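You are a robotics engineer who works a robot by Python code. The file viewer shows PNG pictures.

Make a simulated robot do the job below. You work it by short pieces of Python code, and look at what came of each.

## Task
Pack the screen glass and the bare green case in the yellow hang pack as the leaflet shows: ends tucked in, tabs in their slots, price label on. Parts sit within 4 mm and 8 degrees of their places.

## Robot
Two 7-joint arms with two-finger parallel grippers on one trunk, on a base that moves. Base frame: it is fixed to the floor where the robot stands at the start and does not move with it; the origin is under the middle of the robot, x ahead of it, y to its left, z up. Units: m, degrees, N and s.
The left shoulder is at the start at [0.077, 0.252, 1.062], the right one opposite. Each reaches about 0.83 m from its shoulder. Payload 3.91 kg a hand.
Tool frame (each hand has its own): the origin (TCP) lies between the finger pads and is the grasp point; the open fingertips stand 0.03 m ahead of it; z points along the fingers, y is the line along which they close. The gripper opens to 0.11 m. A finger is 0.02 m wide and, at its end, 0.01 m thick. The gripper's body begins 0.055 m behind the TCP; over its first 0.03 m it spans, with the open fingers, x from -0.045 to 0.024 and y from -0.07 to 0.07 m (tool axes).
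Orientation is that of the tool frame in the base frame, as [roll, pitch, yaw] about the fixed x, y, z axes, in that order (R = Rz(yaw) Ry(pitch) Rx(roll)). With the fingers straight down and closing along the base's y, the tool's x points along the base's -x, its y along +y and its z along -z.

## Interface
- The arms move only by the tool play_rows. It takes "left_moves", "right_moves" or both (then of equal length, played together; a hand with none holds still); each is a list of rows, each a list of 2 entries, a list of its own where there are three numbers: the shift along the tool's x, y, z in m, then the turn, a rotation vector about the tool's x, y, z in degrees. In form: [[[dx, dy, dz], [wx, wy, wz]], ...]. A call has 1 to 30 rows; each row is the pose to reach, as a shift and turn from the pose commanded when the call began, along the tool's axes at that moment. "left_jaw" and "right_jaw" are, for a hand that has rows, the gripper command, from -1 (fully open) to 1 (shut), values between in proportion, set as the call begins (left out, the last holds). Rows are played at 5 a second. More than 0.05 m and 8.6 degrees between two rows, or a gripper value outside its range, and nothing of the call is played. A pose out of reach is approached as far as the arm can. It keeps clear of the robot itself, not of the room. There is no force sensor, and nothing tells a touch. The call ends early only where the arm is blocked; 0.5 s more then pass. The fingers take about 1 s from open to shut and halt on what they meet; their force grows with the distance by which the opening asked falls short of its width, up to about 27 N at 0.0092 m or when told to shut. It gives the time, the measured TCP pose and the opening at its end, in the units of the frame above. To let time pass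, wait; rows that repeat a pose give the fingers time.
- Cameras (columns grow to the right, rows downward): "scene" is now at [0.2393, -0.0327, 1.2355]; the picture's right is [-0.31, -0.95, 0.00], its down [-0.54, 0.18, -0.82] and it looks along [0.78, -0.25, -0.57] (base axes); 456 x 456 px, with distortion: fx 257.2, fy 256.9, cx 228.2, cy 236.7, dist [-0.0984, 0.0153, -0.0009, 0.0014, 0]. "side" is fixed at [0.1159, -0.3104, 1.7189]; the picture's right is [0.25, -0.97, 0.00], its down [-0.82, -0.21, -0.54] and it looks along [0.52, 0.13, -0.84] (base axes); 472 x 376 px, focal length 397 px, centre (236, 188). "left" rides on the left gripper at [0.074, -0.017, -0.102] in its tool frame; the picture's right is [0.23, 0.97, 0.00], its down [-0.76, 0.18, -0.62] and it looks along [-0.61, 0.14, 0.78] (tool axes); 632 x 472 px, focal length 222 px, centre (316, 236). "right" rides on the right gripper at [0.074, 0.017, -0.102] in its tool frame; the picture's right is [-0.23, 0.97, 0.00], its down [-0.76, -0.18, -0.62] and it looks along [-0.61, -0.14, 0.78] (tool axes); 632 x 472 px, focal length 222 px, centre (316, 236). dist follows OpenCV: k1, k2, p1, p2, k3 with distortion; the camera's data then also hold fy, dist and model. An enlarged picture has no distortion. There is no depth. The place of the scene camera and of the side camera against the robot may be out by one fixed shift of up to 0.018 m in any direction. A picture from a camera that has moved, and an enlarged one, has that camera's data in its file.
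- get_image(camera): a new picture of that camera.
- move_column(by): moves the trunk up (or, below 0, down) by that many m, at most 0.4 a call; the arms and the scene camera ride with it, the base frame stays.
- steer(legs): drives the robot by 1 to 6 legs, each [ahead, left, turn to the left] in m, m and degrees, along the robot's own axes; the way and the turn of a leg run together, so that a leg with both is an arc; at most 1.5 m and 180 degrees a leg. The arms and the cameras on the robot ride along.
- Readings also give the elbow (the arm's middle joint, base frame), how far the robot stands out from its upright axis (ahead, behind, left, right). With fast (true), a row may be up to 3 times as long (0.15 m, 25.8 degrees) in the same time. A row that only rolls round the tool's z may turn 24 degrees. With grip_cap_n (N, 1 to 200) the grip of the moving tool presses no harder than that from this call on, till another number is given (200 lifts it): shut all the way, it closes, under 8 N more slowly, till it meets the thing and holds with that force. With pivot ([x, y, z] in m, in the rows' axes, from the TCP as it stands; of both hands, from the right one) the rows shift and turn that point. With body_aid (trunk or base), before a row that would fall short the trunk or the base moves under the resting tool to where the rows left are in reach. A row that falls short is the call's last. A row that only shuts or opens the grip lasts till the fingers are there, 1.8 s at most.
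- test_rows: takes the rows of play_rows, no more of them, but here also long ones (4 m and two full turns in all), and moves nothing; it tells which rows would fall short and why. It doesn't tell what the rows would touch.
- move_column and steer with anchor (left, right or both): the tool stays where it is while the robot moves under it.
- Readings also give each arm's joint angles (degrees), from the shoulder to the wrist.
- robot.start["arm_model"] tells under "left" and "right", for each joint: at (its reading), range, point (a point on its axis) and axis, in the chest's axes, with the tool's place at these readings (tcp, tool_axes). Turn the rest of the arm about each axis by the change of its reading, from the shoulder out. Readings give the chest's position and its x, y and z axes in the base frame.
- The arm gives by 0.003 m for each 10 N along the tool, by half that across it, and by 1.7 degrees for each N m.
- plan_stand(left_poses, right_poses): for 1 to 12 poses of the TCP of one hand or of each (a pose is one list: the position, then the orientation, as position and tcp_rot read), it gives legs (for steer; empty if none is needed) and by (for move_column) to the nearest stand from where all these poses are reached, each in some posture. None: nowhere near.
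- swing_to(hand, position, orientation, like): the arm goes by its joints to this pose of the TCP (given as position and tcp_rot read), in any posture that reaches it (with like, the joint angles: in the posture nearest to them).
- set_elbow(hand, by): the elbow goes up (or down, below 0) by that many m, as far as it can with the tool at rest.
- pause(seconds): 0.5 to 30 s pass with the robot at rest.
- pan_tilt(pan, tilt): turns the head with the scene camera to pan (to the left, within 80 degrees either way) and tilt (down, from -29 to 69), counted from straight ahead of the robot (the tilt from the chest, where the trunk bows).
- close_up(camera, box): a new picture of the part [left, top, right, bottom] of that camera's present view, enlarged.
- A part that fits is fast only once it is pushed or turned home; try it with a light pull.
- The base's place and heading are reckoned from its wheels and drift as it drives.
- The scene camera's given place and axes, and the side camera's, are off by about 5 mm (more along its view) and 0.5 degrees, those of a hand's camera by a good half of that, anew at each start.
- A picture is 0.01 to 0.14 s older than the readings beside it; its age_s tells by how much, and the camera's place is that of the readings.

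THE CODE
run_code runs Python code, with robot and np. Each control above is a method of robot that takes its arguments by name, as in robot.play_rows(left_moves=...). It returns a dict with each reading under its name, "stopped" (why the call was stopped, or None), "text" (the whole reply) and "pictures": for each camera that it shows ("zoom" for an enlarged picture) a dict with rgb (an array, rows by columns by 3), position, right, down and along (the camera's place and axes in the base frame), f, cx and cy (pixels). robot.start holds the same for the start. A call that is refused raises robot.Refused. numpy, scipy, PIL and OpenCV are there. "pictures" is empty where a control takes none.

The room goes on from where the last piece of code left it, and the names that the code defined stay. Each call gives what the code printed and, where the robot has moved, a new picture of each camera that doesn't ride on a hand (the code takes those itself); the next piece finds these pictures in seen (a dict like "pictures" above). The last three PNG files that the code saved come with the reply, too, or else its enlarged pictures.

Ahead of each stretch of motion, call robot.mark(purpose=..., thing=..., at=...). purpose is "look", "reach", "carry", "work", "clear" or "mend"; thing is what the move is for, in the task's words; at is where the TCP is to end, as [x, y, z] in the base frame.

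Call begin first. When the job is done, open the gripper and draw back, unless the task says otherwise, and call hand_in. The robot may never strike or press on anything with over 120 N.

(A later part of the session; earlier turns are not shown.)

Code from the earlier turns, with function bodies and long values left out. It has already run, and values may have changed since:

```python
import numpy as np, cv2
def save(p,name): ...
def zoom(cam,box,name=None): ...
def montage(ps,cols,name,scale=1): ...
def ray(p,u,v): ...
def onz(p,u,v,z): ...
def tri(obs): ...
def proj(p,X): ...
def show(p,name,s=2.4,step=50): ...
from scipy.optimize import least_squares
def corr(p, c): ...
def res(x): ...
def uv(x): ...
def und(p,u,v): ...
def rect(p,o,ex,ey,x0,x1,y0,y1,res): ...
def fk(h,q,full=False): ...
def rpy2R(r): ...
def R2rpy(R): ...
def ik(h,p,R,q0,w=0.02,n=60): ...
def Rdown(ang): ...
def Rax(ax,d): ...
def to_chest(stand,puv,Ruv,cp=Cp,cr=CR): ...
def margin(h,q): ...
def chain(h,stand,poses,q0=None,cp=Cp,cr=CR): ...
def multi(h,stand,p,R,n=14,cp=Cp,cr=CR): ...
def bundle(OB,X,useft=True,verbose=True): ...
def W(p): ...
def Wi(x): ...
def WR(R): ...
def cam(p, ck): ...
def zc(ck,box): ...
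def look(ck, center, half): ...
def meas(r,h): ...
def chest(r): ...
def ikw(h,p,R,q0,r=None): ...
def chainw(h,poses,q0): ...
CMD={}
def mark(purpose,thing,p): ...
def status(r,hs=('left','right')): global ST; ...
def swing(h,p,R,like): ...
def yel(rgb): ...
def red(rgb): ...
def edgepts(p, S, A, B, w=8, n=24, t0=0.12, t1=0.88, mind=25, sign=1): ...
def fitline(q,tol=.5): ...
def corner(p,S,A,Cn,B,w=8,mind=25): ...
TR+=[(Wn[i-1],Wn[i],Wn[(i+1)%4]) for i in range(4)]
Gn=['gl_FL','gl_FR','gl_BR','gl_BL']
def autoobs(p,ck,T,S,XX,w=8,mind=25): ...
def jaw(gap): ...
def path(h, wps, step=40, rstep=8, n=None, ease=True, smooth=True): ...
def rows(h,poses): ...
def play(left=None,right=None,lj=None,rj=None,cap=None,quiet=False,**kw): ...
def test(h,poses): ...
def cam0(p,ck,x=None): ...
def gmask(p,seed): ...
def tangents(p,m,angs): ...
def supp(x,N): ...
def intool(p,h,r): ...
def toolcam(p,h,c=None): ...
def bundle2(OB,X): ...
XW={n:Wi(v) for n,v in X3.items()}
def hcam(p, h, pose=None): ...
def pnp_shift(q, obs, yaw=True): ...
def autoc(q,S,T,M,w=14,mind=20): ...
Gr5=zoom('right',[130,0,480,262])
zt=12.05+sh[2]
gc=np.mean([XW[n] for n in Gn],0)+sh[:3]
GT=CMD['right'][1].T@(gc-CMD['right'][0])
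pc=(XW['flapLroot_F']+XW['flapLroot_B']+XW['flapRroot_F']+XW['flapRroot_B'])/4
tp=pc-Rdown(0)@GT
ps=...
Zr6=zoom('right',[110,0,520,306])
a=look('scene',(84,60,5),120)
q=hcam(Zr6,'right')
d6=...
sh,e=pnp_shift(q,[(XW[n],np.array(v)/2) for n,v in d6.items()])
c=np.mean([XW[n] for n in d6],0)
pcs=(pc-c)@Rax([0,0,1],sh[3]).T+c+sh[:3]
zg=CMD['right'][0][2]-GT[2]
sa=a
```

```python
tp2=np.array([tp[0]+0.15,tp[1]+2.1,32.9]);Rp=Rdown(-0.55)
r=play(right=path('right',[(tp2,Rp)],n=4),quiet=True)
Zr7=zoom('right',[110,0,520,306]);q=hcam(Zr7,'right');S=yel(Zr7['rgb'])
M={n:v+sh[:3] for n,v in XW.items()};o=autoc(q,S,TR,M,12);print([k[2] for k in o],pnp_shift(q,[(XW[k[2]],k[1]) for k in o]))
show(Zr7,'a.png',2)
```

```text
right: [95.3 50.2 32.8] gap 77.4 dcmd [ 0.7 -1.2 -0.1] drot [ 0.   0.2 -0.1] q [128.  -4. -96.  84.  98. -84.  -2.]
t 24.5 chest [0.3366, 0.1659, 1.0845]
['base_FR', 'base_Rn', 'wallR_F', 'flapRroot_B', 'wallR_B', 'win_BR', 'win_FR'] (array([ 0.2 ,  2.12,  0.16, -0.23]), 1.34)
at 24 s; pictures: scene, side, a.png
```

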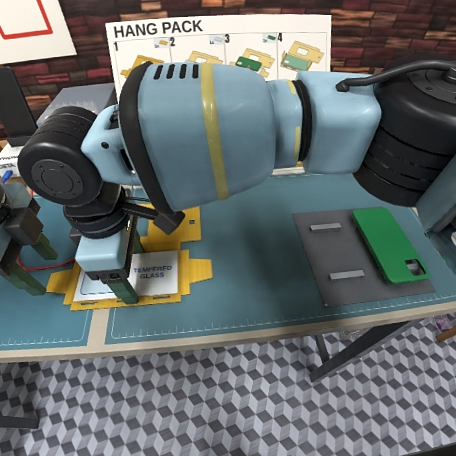

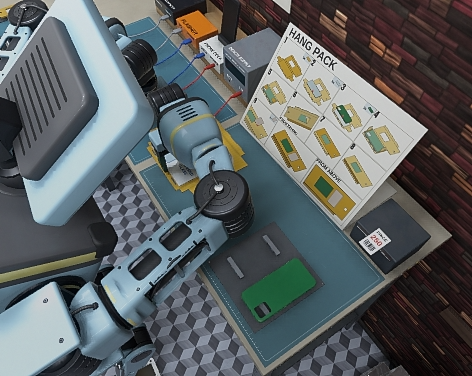

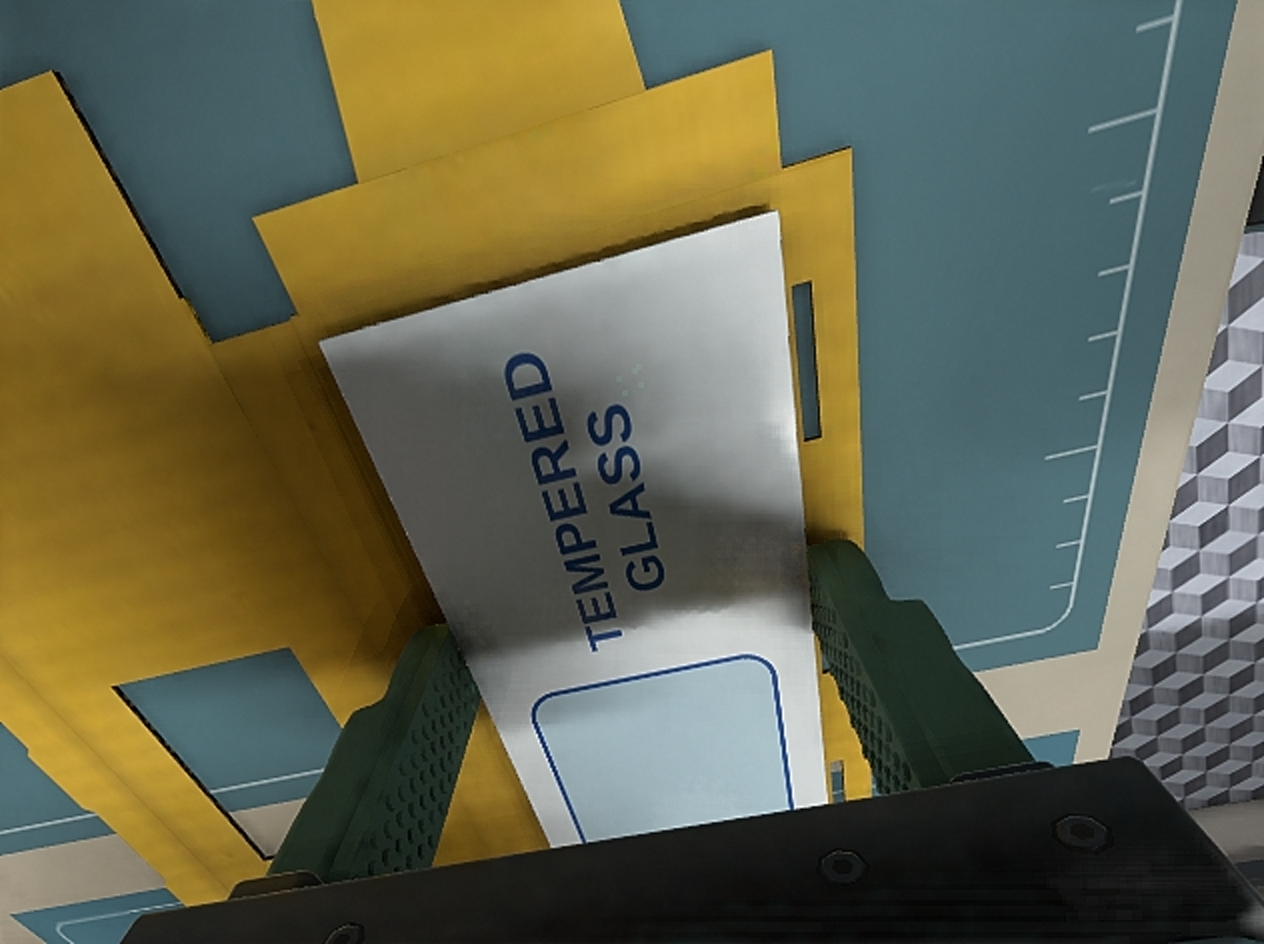

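```python
r=play(right=[(tp2+[0,0.5,-1.5],Rp)],quiet=True)
mark('clear','screen glass',(tp2[0],tp2[1],60))
r=play(right=[CMD['right']],rj=jaw(88),quiet=True)
Zr8=zoom('right',[110,0,520,306]);show(Zr8,'a.png',2)
mark('reach','green case',(520.7,72,42))
ps=path('right',[((tp2[0]+3,tp2[1]+.5,55),Rp),((190,55,78),Rdown(12)),((430,68,82),Rdown(78)),((516,72,66),Rdown(90)),((520.7,72,54),Rdown(90))]);print(len(ps))
r=play(right=ps)
Cr1=zoom('right',[130,0,480,262]);show(Cr1,'b.png',2)
a=look('scene',(84,60,5),120);show(a,'c.png',2.5)
```

```text
right: [94.  51.1 33. ] gap 77.3 dcmd [-0.6 -0.7  1.6] drot [ 0.   0.1 -0.3] q [128.  -5. -96.  84.  98. -84.  -2.]
t 25.2 chest [0.3364, 0.166, 1.0845]
right: [94.2 51.6 33. ] gap 88.5 dcmd [-0.4 -0.3  1.6] drot [ 0.   0.1 -0.3] q [128.  -5. -96.  84.  98. -84.  -2.]
t 25.8 chest [0.3364, 0.1659, 1.0845]
15
left: [-35.   46.8  61.3] gap 50.5 dcmd [ 1.  -1.2 -0.7] drot [ 0.  -0.2  0. ] q [131.  55. -94. 121.  96. -90. -24.]
right: [519.2  73.   55.6] gap 88.4 dcmd [-1.5  1.   1.6] drot [-0.   0.2  0. ] q [ 129.   63.  -93.  114.   94.  -92. -129.]
t 29.4 chest [0.3368, 0.1674, 1.0829]
at 29 s; pictures: scene, side, a.png, b.png, c.png
```

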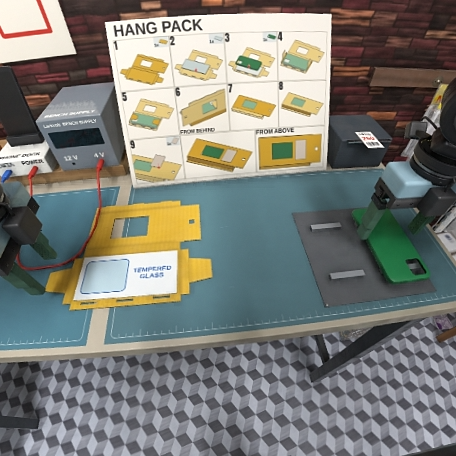

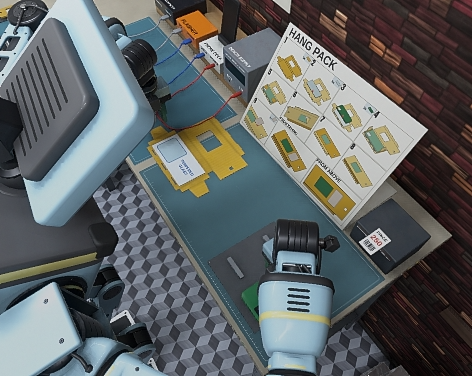

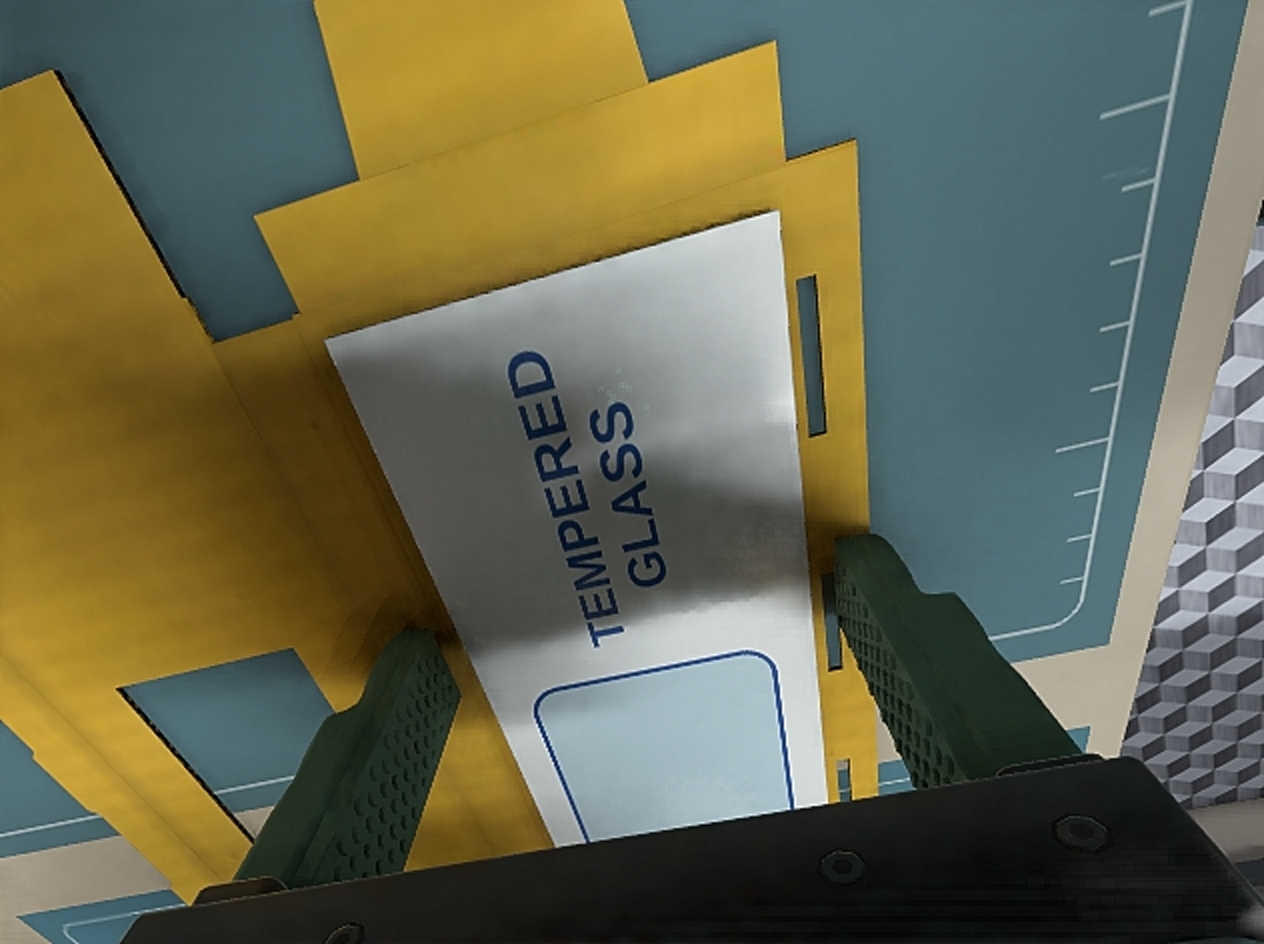

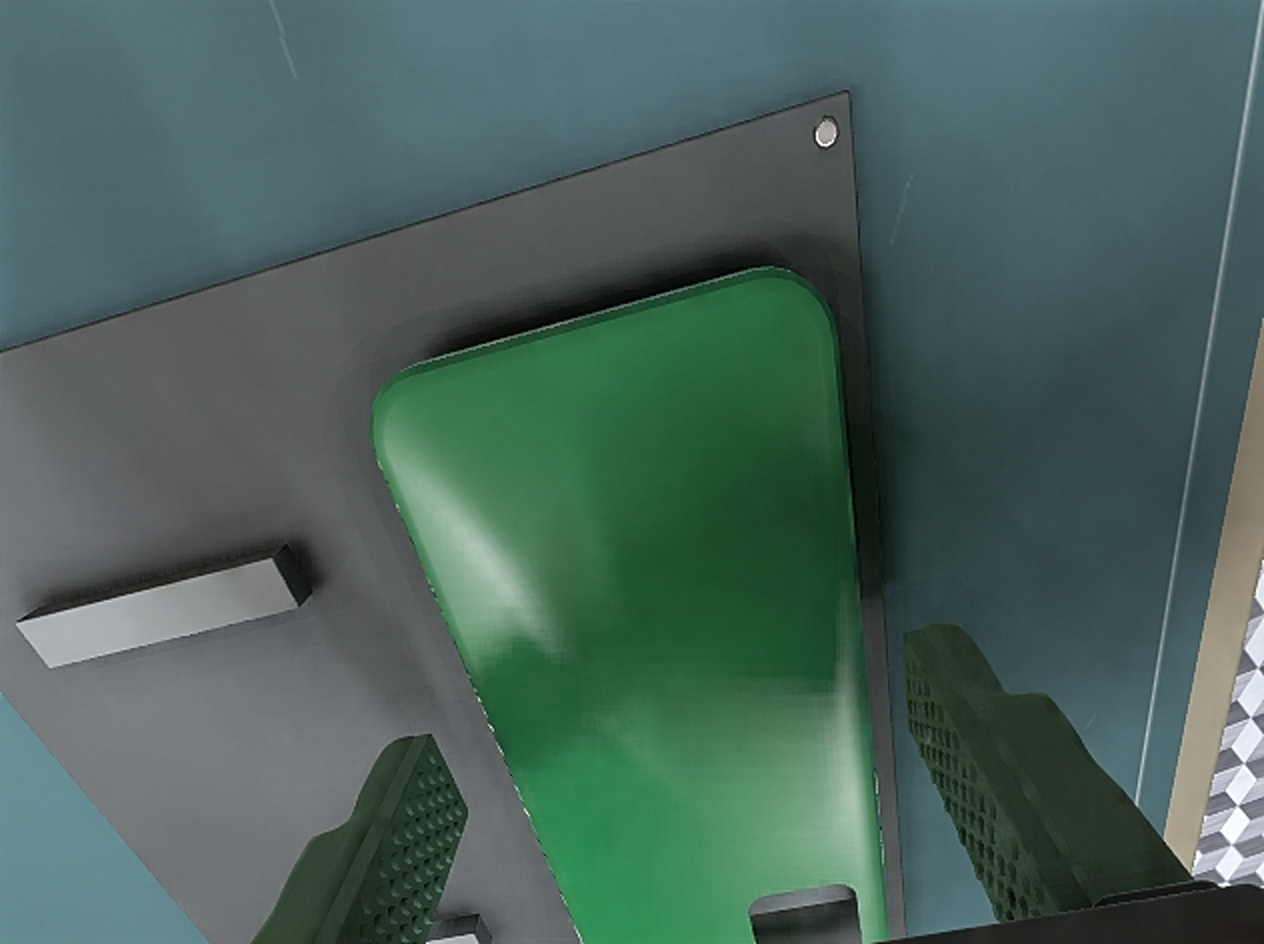

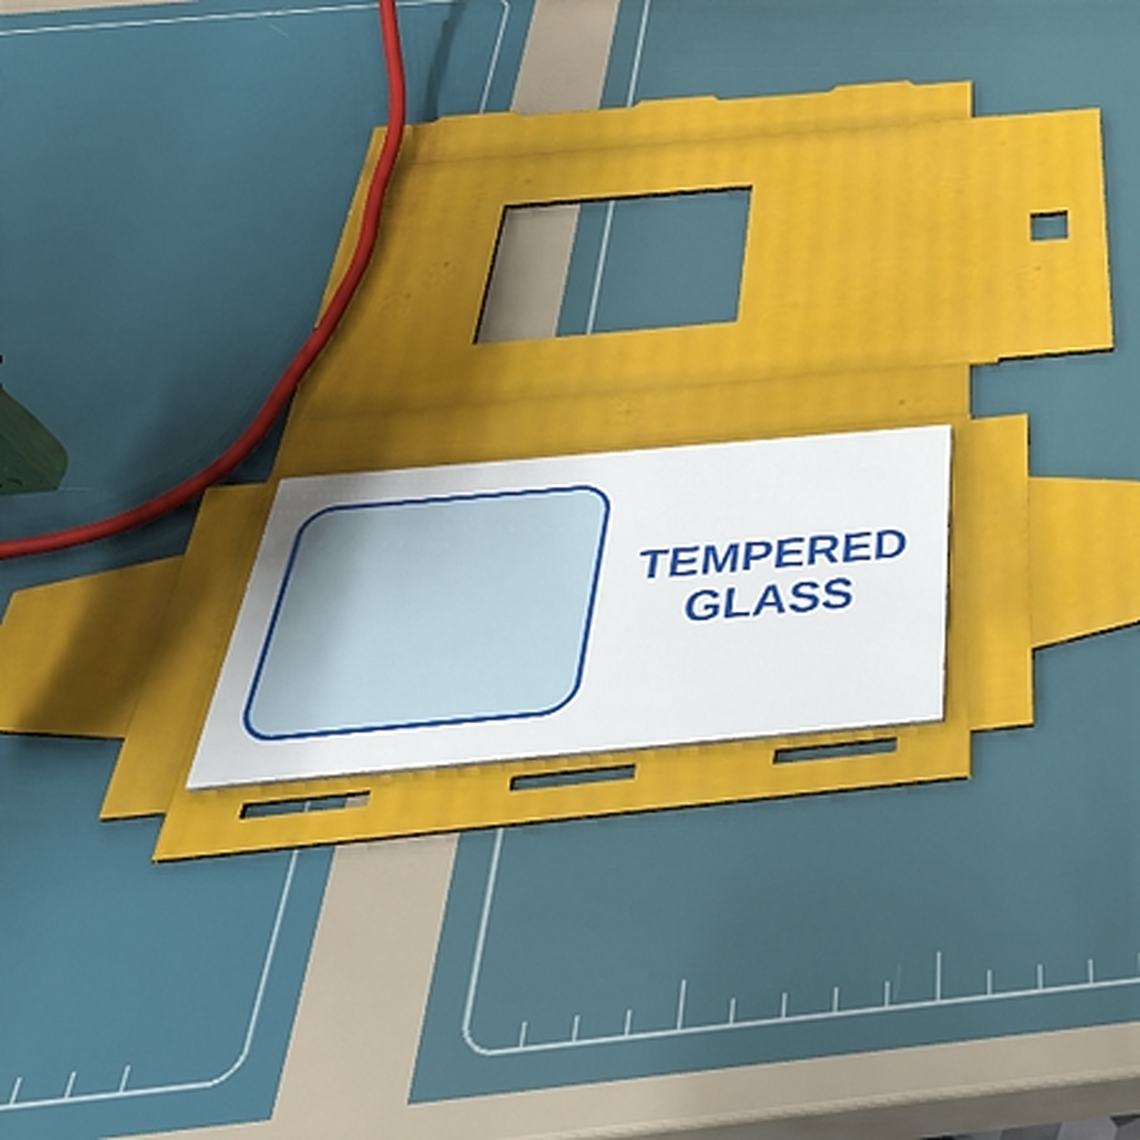

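```python
P8=(tp2+[0,0.5,-1.5],Rp)
q=hcam(Zr8,'right',P8);o=autoc(q,yel(Zr8['rgb']),TR,{n:v+[0,2,0] for n,v in XW.items()},12);sh8,e=pnp_shift(q,[(XW[k[2]],k[1]) for k in o]);print([k[2] for k in o],sh8,e)
print('tips above base',P8[0][2]-29.9-1.45-sh8[2])
for z in (2.5,3,3.5,4,4.5,5):
    A_=onz(q,326/2,339/2,z+sh8[2]);B_=onz(q,779/2,211/2,z+sh8[2]);print(z,np.round(A_-sh8[:3],1),np.round(B_-sh8[:3],1),np.linalg.norm(A_-B_))
for v in [(186,786),(943,718),(950,425),(281,480)]: print('scene glass',np.round(onz(a,v[0]/2.5,v[1]/2.5,4.0),1))
for v in [(152,860),(971,775),(1028,414)]: print('scene pack',np.round(onz(a,v[0]/2.5,v[1]/2.5,1.45),1))
q=hcam(Cr1,'right')
for v in [(385,470),(490,728),(580,938),(838,350),(858,560),(886,938),(420,363),(750,268)]: print('case',np.round(onz(q,v[0]/2,v[1]/2,16.5),1))
print(pnp_shift(q,[(XW['pl_BR'],np.array((849,91))/2),(XW['scr_BR'],np.array((826,133))/2)],False))
```

```text
['base_FR', 'base_Rn', 'wallR_F', 'flapRroot_B', 'wallR_B', 'win_BR', 'win_FR'] [ 0.49  1.89 -0.84  0.19] 1.32
tips above base 0.89
2.5 [162.3  88.2   2.5] [161.6  10.2   2.5] 77.96891799955026
3 [162.4  88.    3. ] [161.6  10.3   3. ] 77.67883809574988
3.5 [162.4  87.7   3.5] [161.7  10.4   3.5] 77.38875819194949
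4 [162.4  87.5   4. ] [161.7  10.4   4. ] 77.09867828814912
4.5 [162.4  87.3   4.5] [161.7  10.5   4.5] 76.80859838434873
5 [162.5  87.1   5. ] [161.7  10.6   5. ] 76.51851848054835
scene glass [ 4.1 12.6  4. ]
scene glass [161.5  10.7   4. ]
scene glass [162.   88.1   4. ]
scene glass [ 5.  89.6  4. ]
scene pack [ 0.1 -2.   1.4]
scene pack [167.2  -1.8   1.4]
scene pack [180.6  91.2   1.4]
case [485.2 126.9  16.5]
case [484.4  77.5  16.5]
case [484.6  16.5  16.5]
case [559.5 126.9  16.5]
case [559.8  94.5  16.5]
case [558.6  -0.9  16.5]
case [497.1 139.7  16.5]
case [548.2 139.9  16.5]
(array([  3.5 ,   2.85, -10.8 ,   0.  ]), 0.39)
at 29 s; pictures: none, as the robot has not moved
```

```python
r=play(right=path('right',[((522,73,40),Rdown(90))],n=3),quiet=True)
r=play(right=[CMD['right']],rj=1.0,cap=10,quiet=True)
Cr2=zoom('right',[130,0,480,262]);show(Cr2,'a.png',2)
a=look('scene',(520,60,12),75);show(a,'b.png',2)
```

```text
right: [521.8  75.4  39.8] gap 88.4 dcmd [-0.2  2.4 -0.2] drot [-0.   0.2  0. ] q [ 127.   64.  -94.  114.   93.  -90. -130.]
t 30.4 chest [0.3367, 0.1675, 1.0829]
right: [521.3  73.7  39.8] gap 75.7 dcmd [-0.7  0.7 -0.2] drot [-0.   0.2  0. ] q [ 127.   64.  -93.  114.   93.  -90. -130.]
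t 32.1 chest [0.337, 0.1676, 1.0829]
at 32 s; pictures: scene, side, a.png, b.png
```

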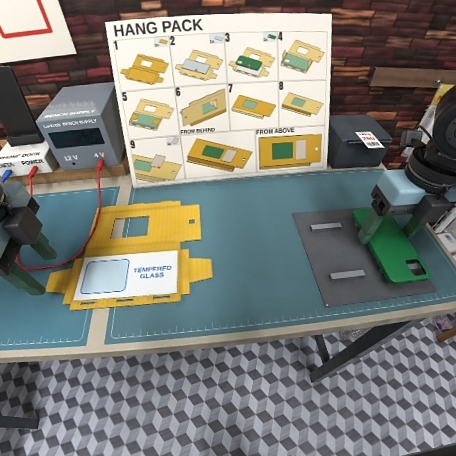

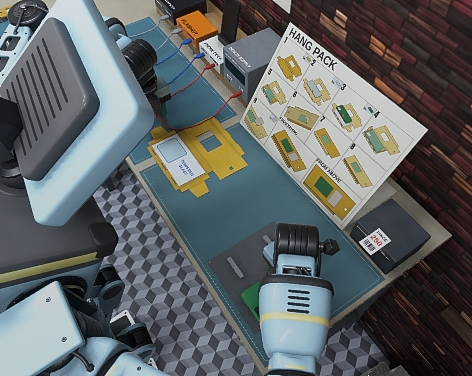

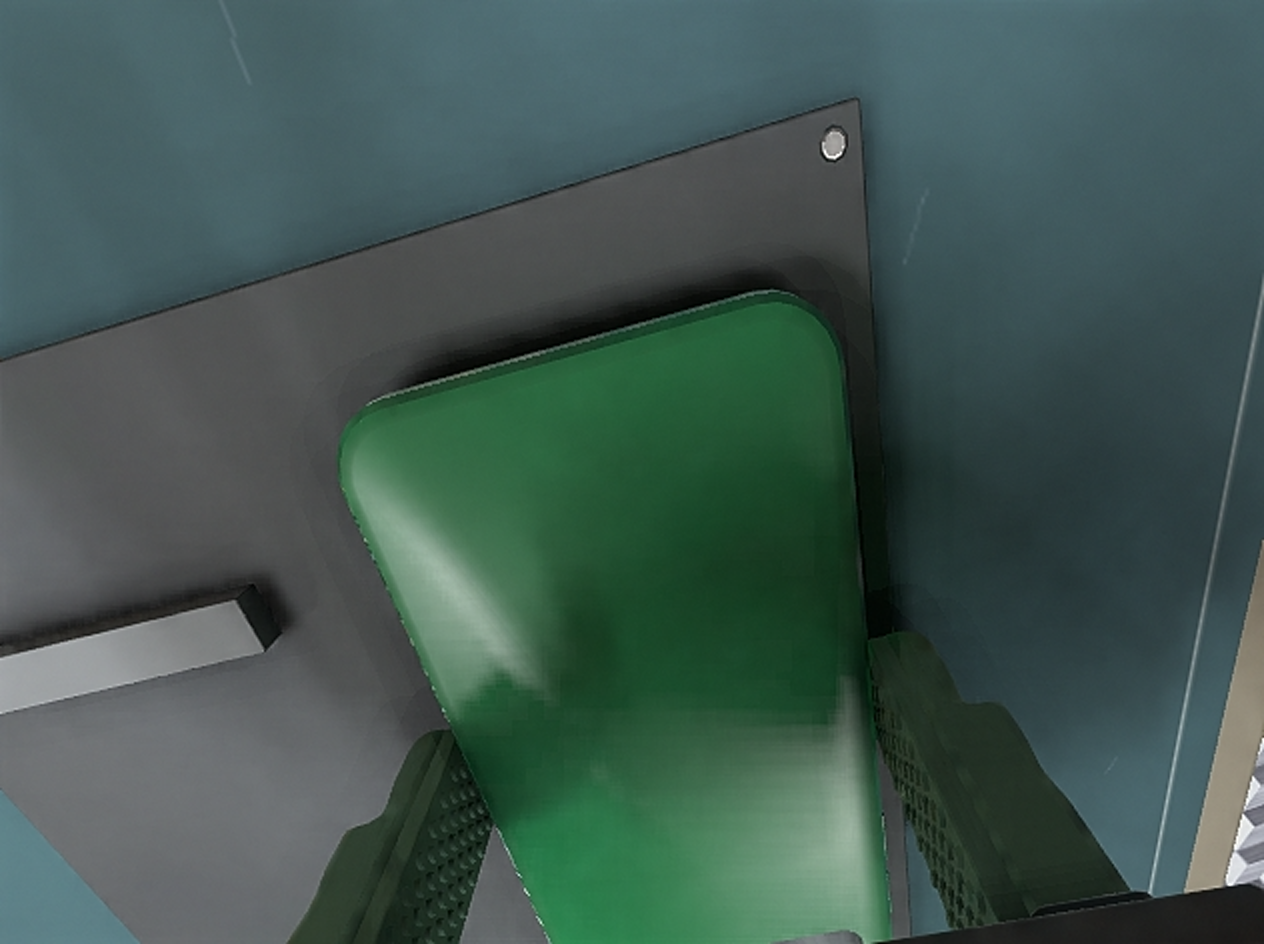

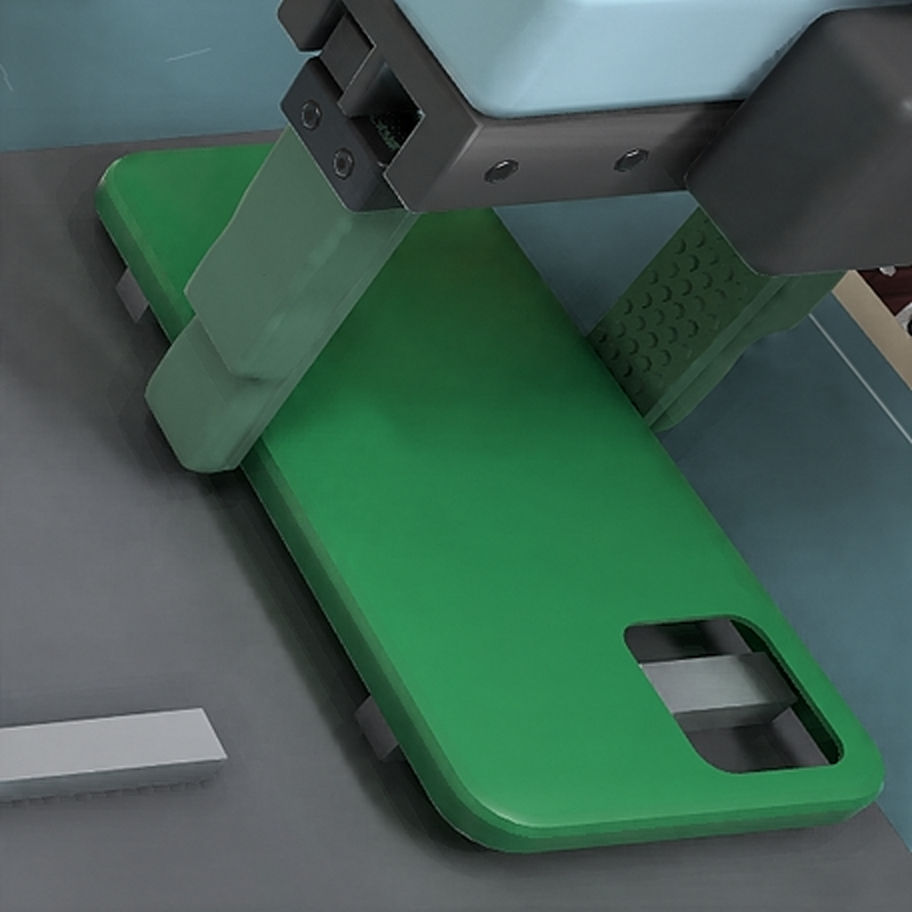

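```python
q=hcam(Cr2,'right')
E=[onz(q,v[0]/2,v[1]/2,16.0) for v in [(372,550),(440,712),(548,938),(846,370),(862,580),(890,938),(400,388),(755,291)]];print(np.round(E,1))
CT=np.array([ (E[6][1]+E[7][1])/2-78-73, 0,0]);print(CT)
tc=np.array([83.7-CT[0],51.6,46.])
mark('carry','green case',(tc[0],tc[1],35))
ps=path('right',[((519,73,62),Rdown(90)),((400,65,84),Rdown(62)),((180,53,78),Rdown(7)),((tc[0]+4,tc[1],58),Rdown(0)),(tc,Rdown(-.3))]);print(len(ps))
r=play(right=ps)
Zr9=zoom('right',[110,0,520,306]);show(Zr9,'a.png',2)
a=look('scene',(84,60,5),120);show(a,'b.png',2.5)
q=hcam(Zr9,'right');o=autoc(q,yel(Zr9['rgb']),TR,{n:v+[0,2,0] for n,v in XW.items()},12);sh9,e=pnp_shift(q,[(XW[k[2]],k[1]) for k in o]);print([k[2] for k in o],sh9,e)
```

```text
[[484.3 119.6  16. ]
 [483.2  90.3  16. ]
 [484.   31.7  16. ]
 [559.6 127.3  16. ]
 [559.4  97.2  16. ]
 [558.9  14.1  16. ]
 [498.3 139.3  16. ]
 [548.7 139.1  16. ]]
[-11.7969   0.       0.    ]
15
left: [-35.2  46.8  61.1] gap 50.5 dcmd [ 0.8 -1.2 -0.9] drot [ 0.  -0.2  0. ] q [130.  55. -94. 121.  96. -90. -24.]
right: [94.8 51.7 47. ] gap 75.7 dcmd [-0.7  0.1  1. ] drot [-0.1  0.1  0.1] q [128.  -4. -95.  84.  98. -86.  -3.]
t 35.6 chest [0.3361, 0.1681, 1.0869]
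['base_FR', 'base_Rn', 'wallR_F', 'flapRroot_B', 'wallR_B', 'win_BR', 'win_FR'] [ 0.91  0.99  0.38 -0.25] 1.22
at 36 s; pictures: scene, side, a.png, b.png
```

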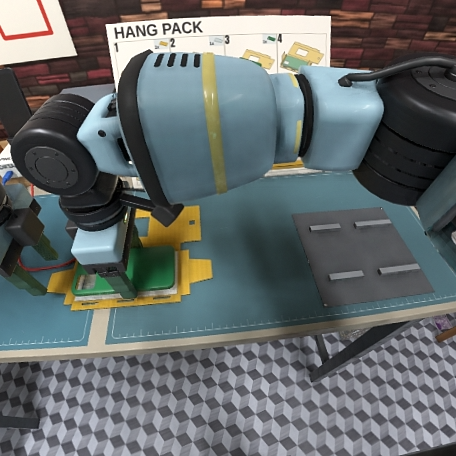

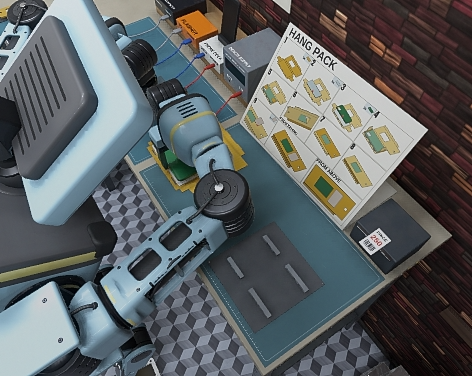

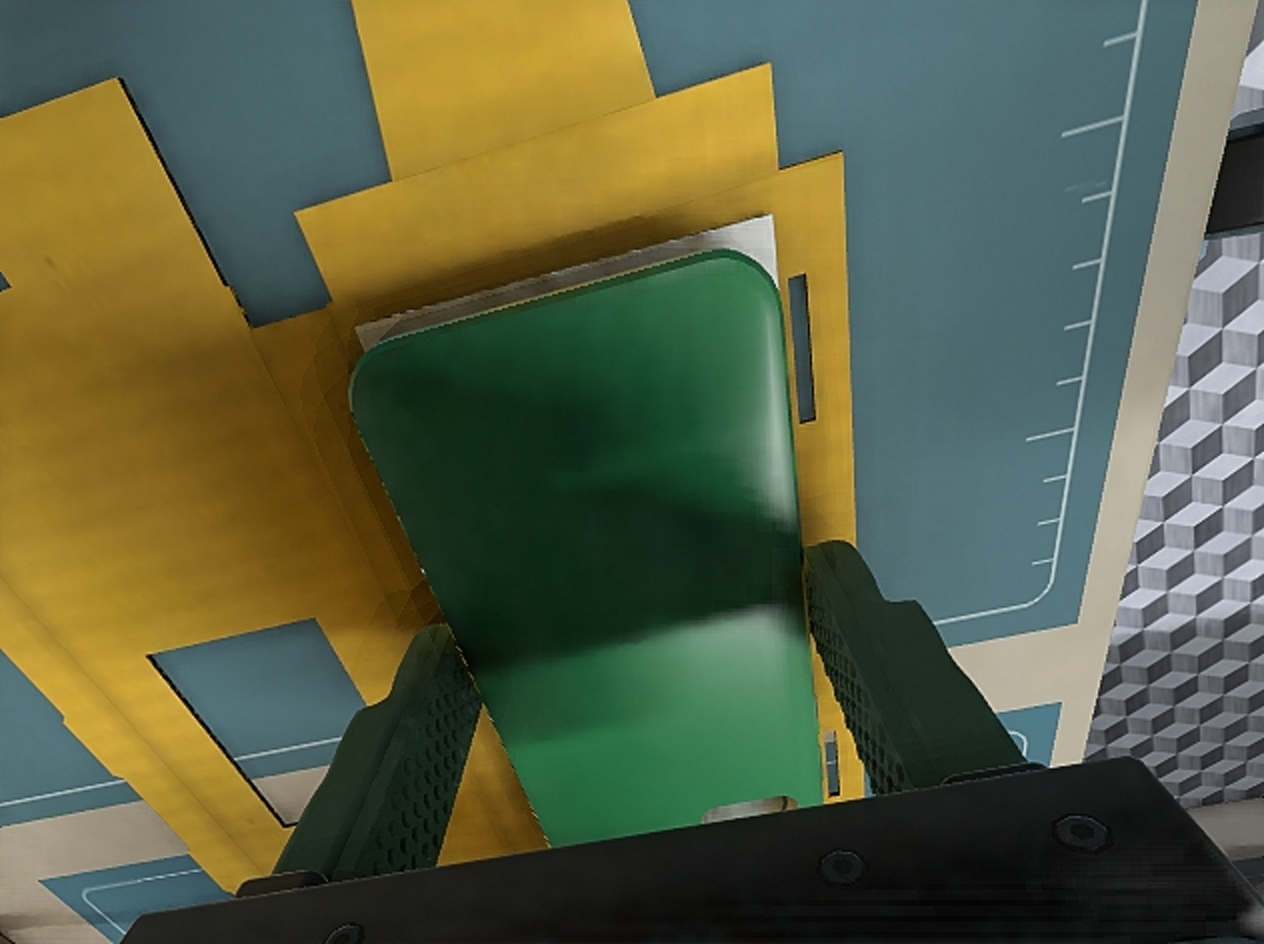

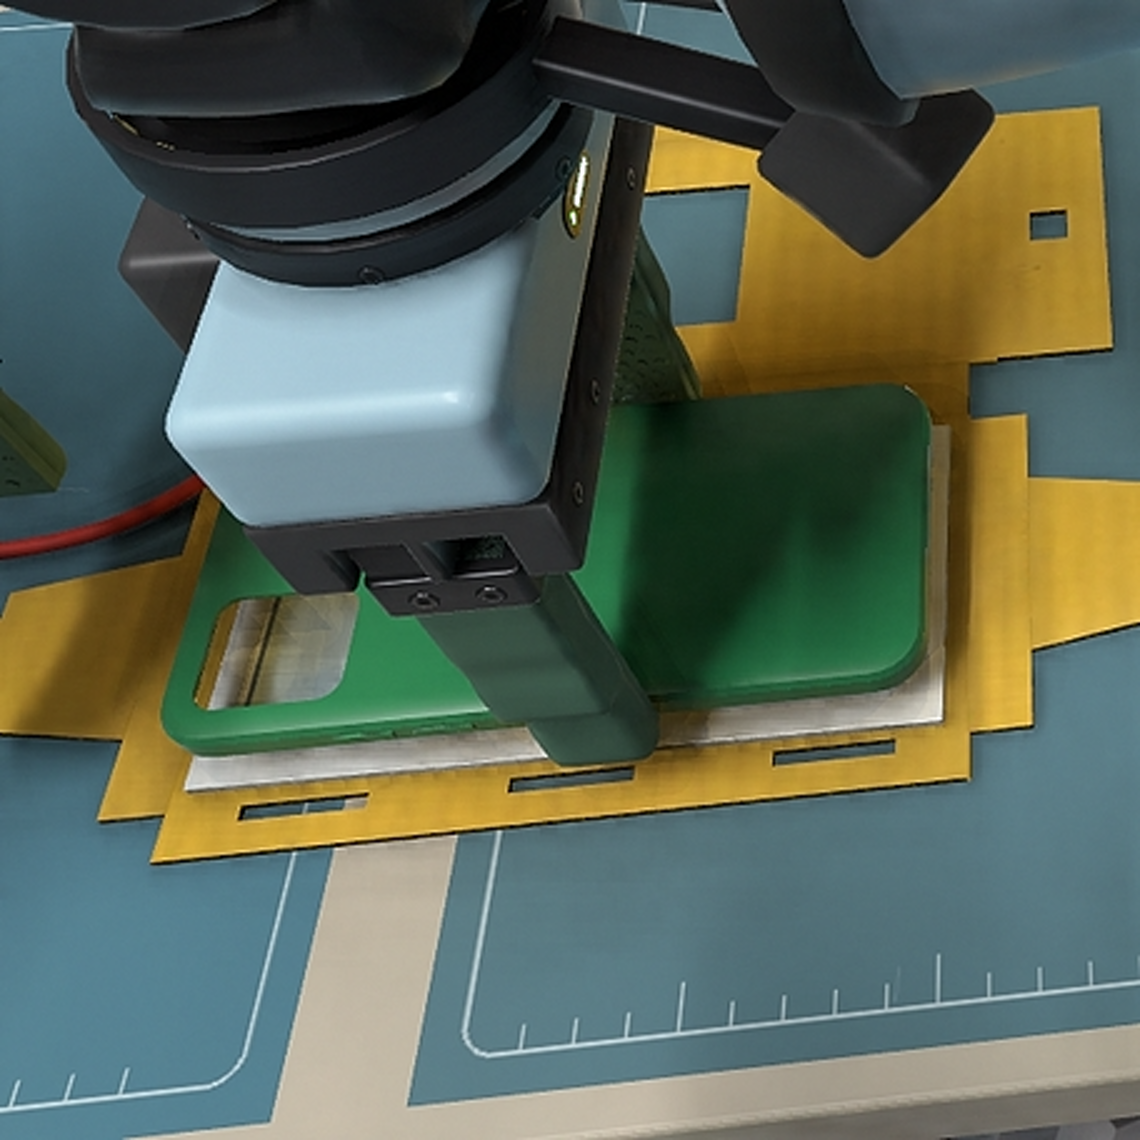

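```python
zg=3.3+sh9[2]
print('glass',np.round(onz(q,355/2,327/2,zg),1),np.round(onz(q,773/2,214/2,zg),1))
for v in [(372,470),(425,580),(551,846),(783,315),(798,500),(821,803),(400,338),(705,251)]: print('case',np.round(onz(q,v[0]/2,v[1]/2,22.0),1))
pa=a;m=gmask(pa,np.array([140,50,24.]))
T=tangents(pa,m,np.radians(np.r_[-100:30:4]))
NN=np.array([t[0] for t in T]);DD=np.array([t[1] for t in T])
f=lambda x:supp([x[0],x[1],90,76,156,10.9,14.5,24.3,2.4],NN)-DD
s=least_squares(f,[84,50],loss='soft_l1',f_scale=.3);print('scene: case centre',s.x,np.abs(s.fun).mean())
for v in [(184,789),(942,719),(948,425)]: print('scene glass',np.round(onz(pa,v[0]/2.5,v[1]/2.5,3.3),1))
```

```text
glass [163.4  89.2   3.7] [162.2  11.2   3.7]
case [142.6  90.2  22. ]
case [119.8  89.9  22. ]
case [36.9 89.4 22. ]
case [149.9  13.9  22. ]
case [118.7  14.1  22. ]
case [36.3 15.3 22. ]
case [161.2  75.8  22. ]
case [161.2  24.8  22. ]
scene: case centre [81.555  49.5256] 0.46255501917378633
scene glass [ 3.6 12.5  3.3]
scene glass [161.3  11.    3.3]
scene glass [161.6  88.6   3.3]
at 36 s; pictures: none, as the robot has not moved
```

```python
tc2=np.array([tc[0]+0.7,tc[1]-0.5,33.8]);Rc=Rdown(-0.65)
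r=play(right=path('right',[(tc2,Rc)],n=4),quiet=True)
Zr10=zoom('right',[110,0,520,306]);show(Zr10,'a.png',2)
a=look('scene',(84,40,5),85);show(a,'b.png',2.5)
q=hcam(Zr10,'right');o=autoc(q,yel(Zr10['rgb']),TR,{n:v+[0,2,0] for n,v in XW.items()},12);sh10,e=pnp_shift(q,[(XW[k[2]],k[1]) for k in o]);print([k[2] for k in o],sh10,e)
```

```text
right: [95.8 52.3 34.5] gap 75.8 dcmd [-0.4  1.2  0.7] drot [-0.3  0.1  0.1] q [127.  -4. -95.  84.  97. -85.  -2.]
t 36.7 chest [0.3358, 0.1681, 1.087]
['base_FR', 'base_Rn', 'wallR_F', 'flapRroot_B', 'wallR_B', 'win_BR', 'win_FR'] [ 0.59  0.86 -0.94 -0.11] 1.15
at 37 s; pictures: scene, side, a.png, b.png
```

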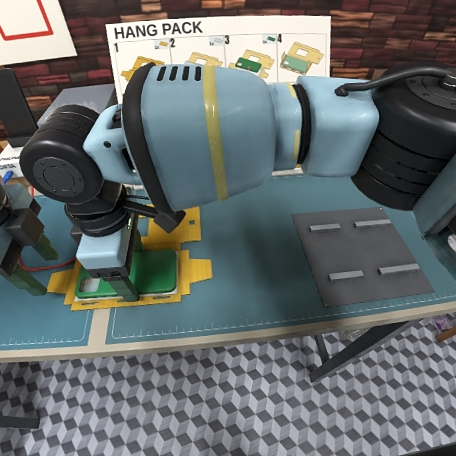

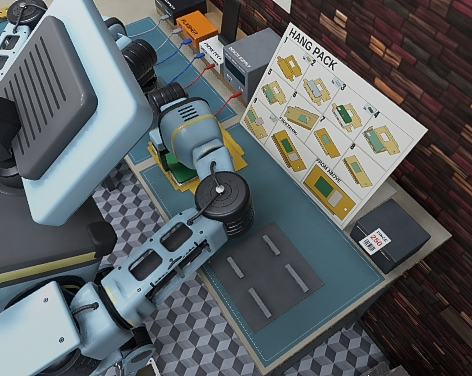

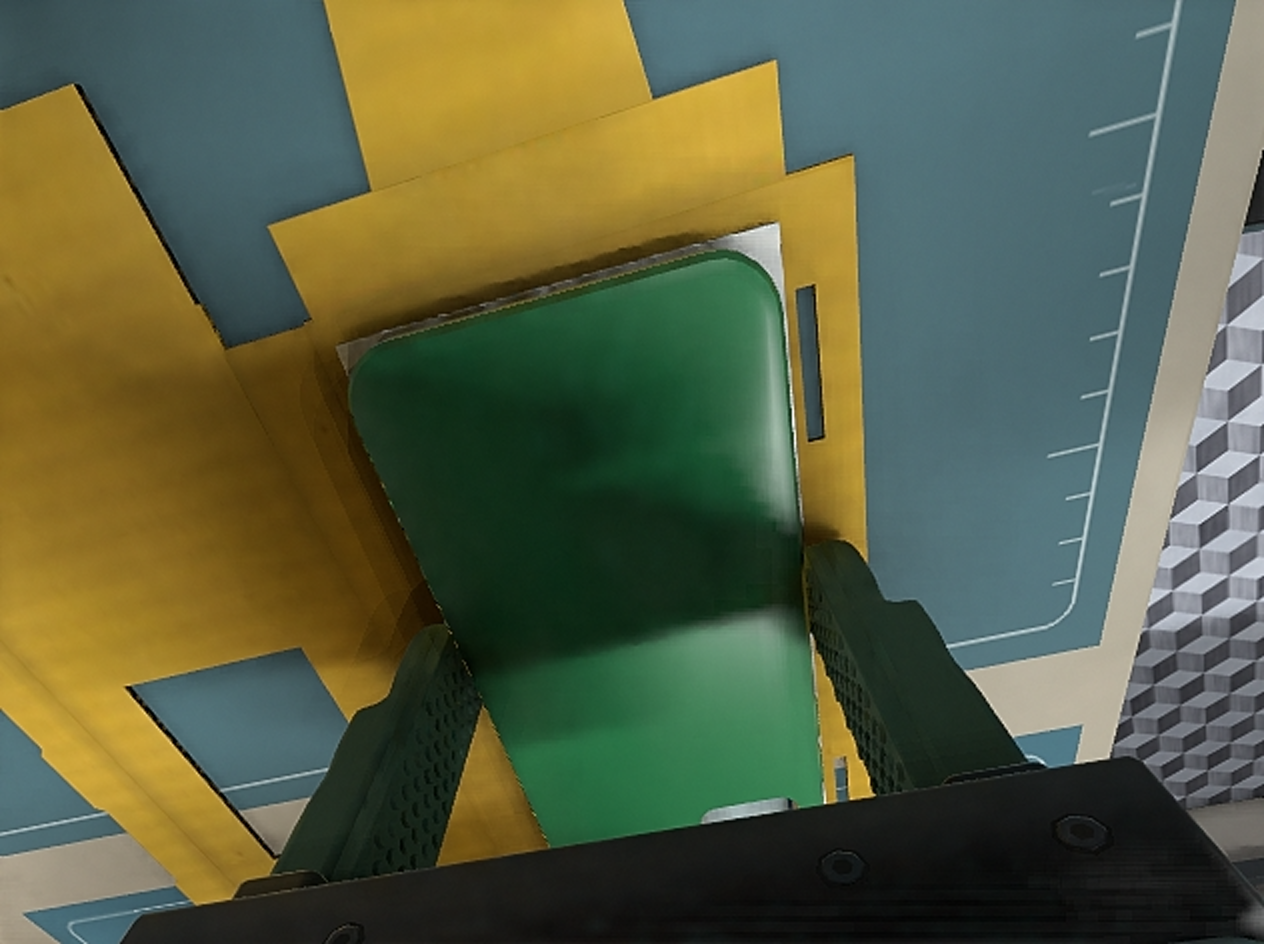

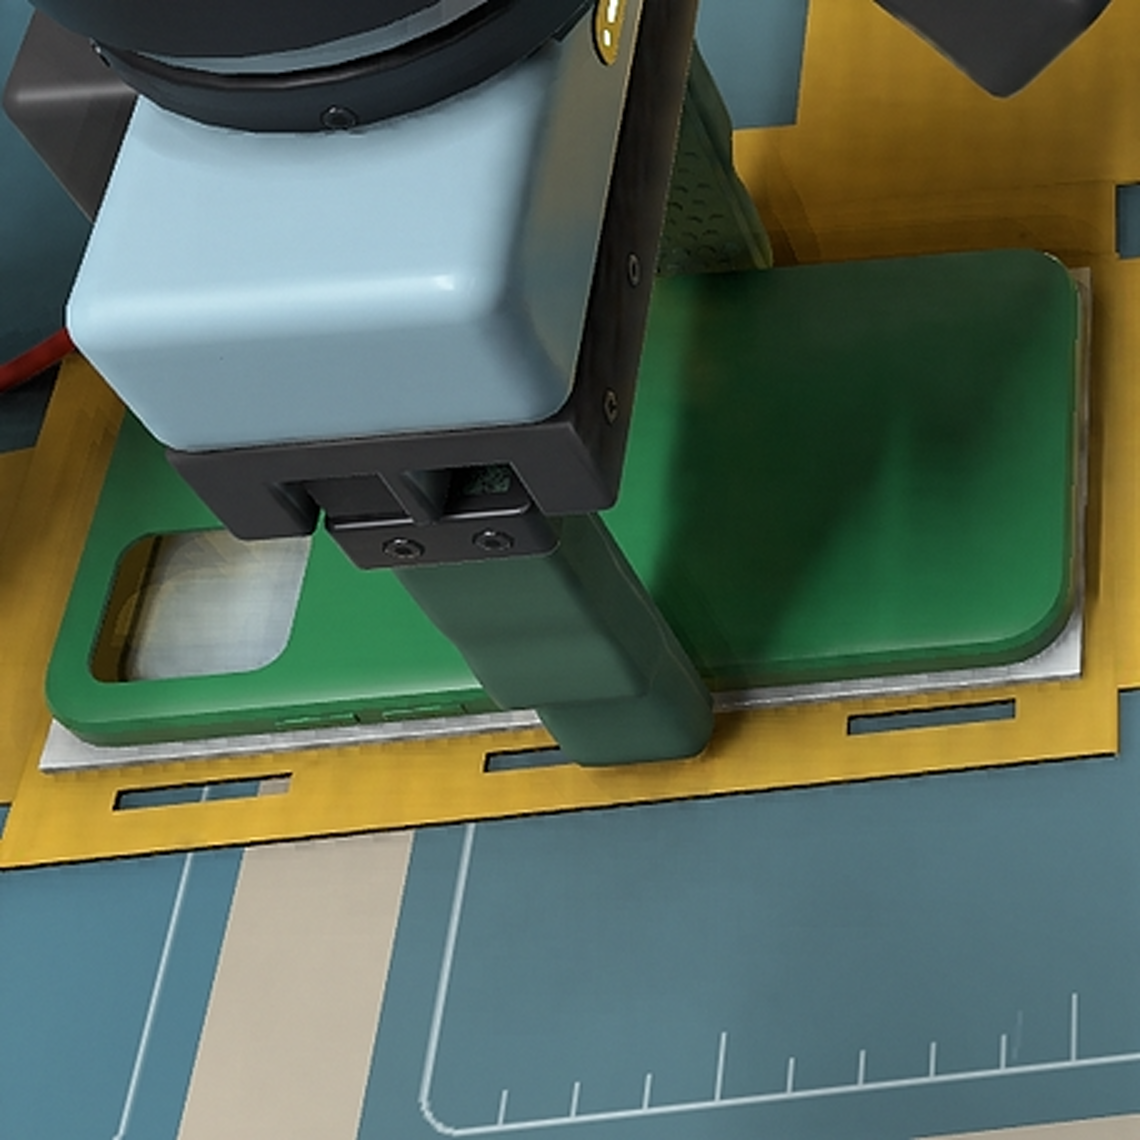

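```python
mark('clear','green case',(tc2[0]+8,tc2[1],54))
r=play(right=[CMD['right']],rj=jaw(88),quiet=True)
r=play(right=path('right',[((tc2[0]+2,tc2[1],46),Rc),((tc2[0]+20,tc2[1],54),Rdown(-.3))],n=3),quiet=True)
mark('reach','yellow hang pack (right end flap)',(193.5,50.6,29))
r=play(right=path('right',[((165,50.6,53),Rdown(0)),((190,50.6,46),Rdown(0)),((193.5,50.6,36),Rdown(0))],n=6),rj=jaw(53),quiet=True)
Zr11=zoom('right',[190,90,440,277]);show(Zr11,'a.png',2)
a=look('scene',(104,50,5),125);show(a,'b.png',2.5)
q=hcam(Zr11,'right');o=autoc(q,yel(Zr11['rgb']),TR,{n:v+[0,1,0] for n,v in XW.items()},14);print([k[2] for k in o])
if o: sh11,e=pnp_shift(q,[(XW[k[2]],k[1]) for k in o]);print(sh11,e)
```

```text
right: [96.2 51.7 32.9] gap 87.5 dcmd [-0.   0.6 -0.9] drot [-0.3  0.   0.1] q [127.  -4. -95.  84.  97. -85.  -2.]
t 37.2 chest [0.3361, 0.168, 1.0869]
right: [116.5  51.1  53.9] gap 87.5 dcmd [ 0.3 -0.  -0.1] drot [-0.2  0.1 -0.3] q [132.  -1. -95.  88. 100. -86.  -2.]
t 38.2 chest [0.338, 0.1655, 1.0774]
right: [195.1  50.9  35.4] gap 63.7 dcmd [ 1.6  0.3 -0.6] drot [ 0.3  0.1 -0.3] q [130.  12. -97. 102.  97. -84.  -2.]
t 39.9 chest [0.3368, 0.1666, 1.0817]
['flapRroot_F', 'flapR_F', 'flapR_B', 'flapRroot_B', 'wallR_B']
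[-2.34  1.38 -3.36  1.21] 7.64
at 40 s; pictures: scene, side, a.png, b.png
```

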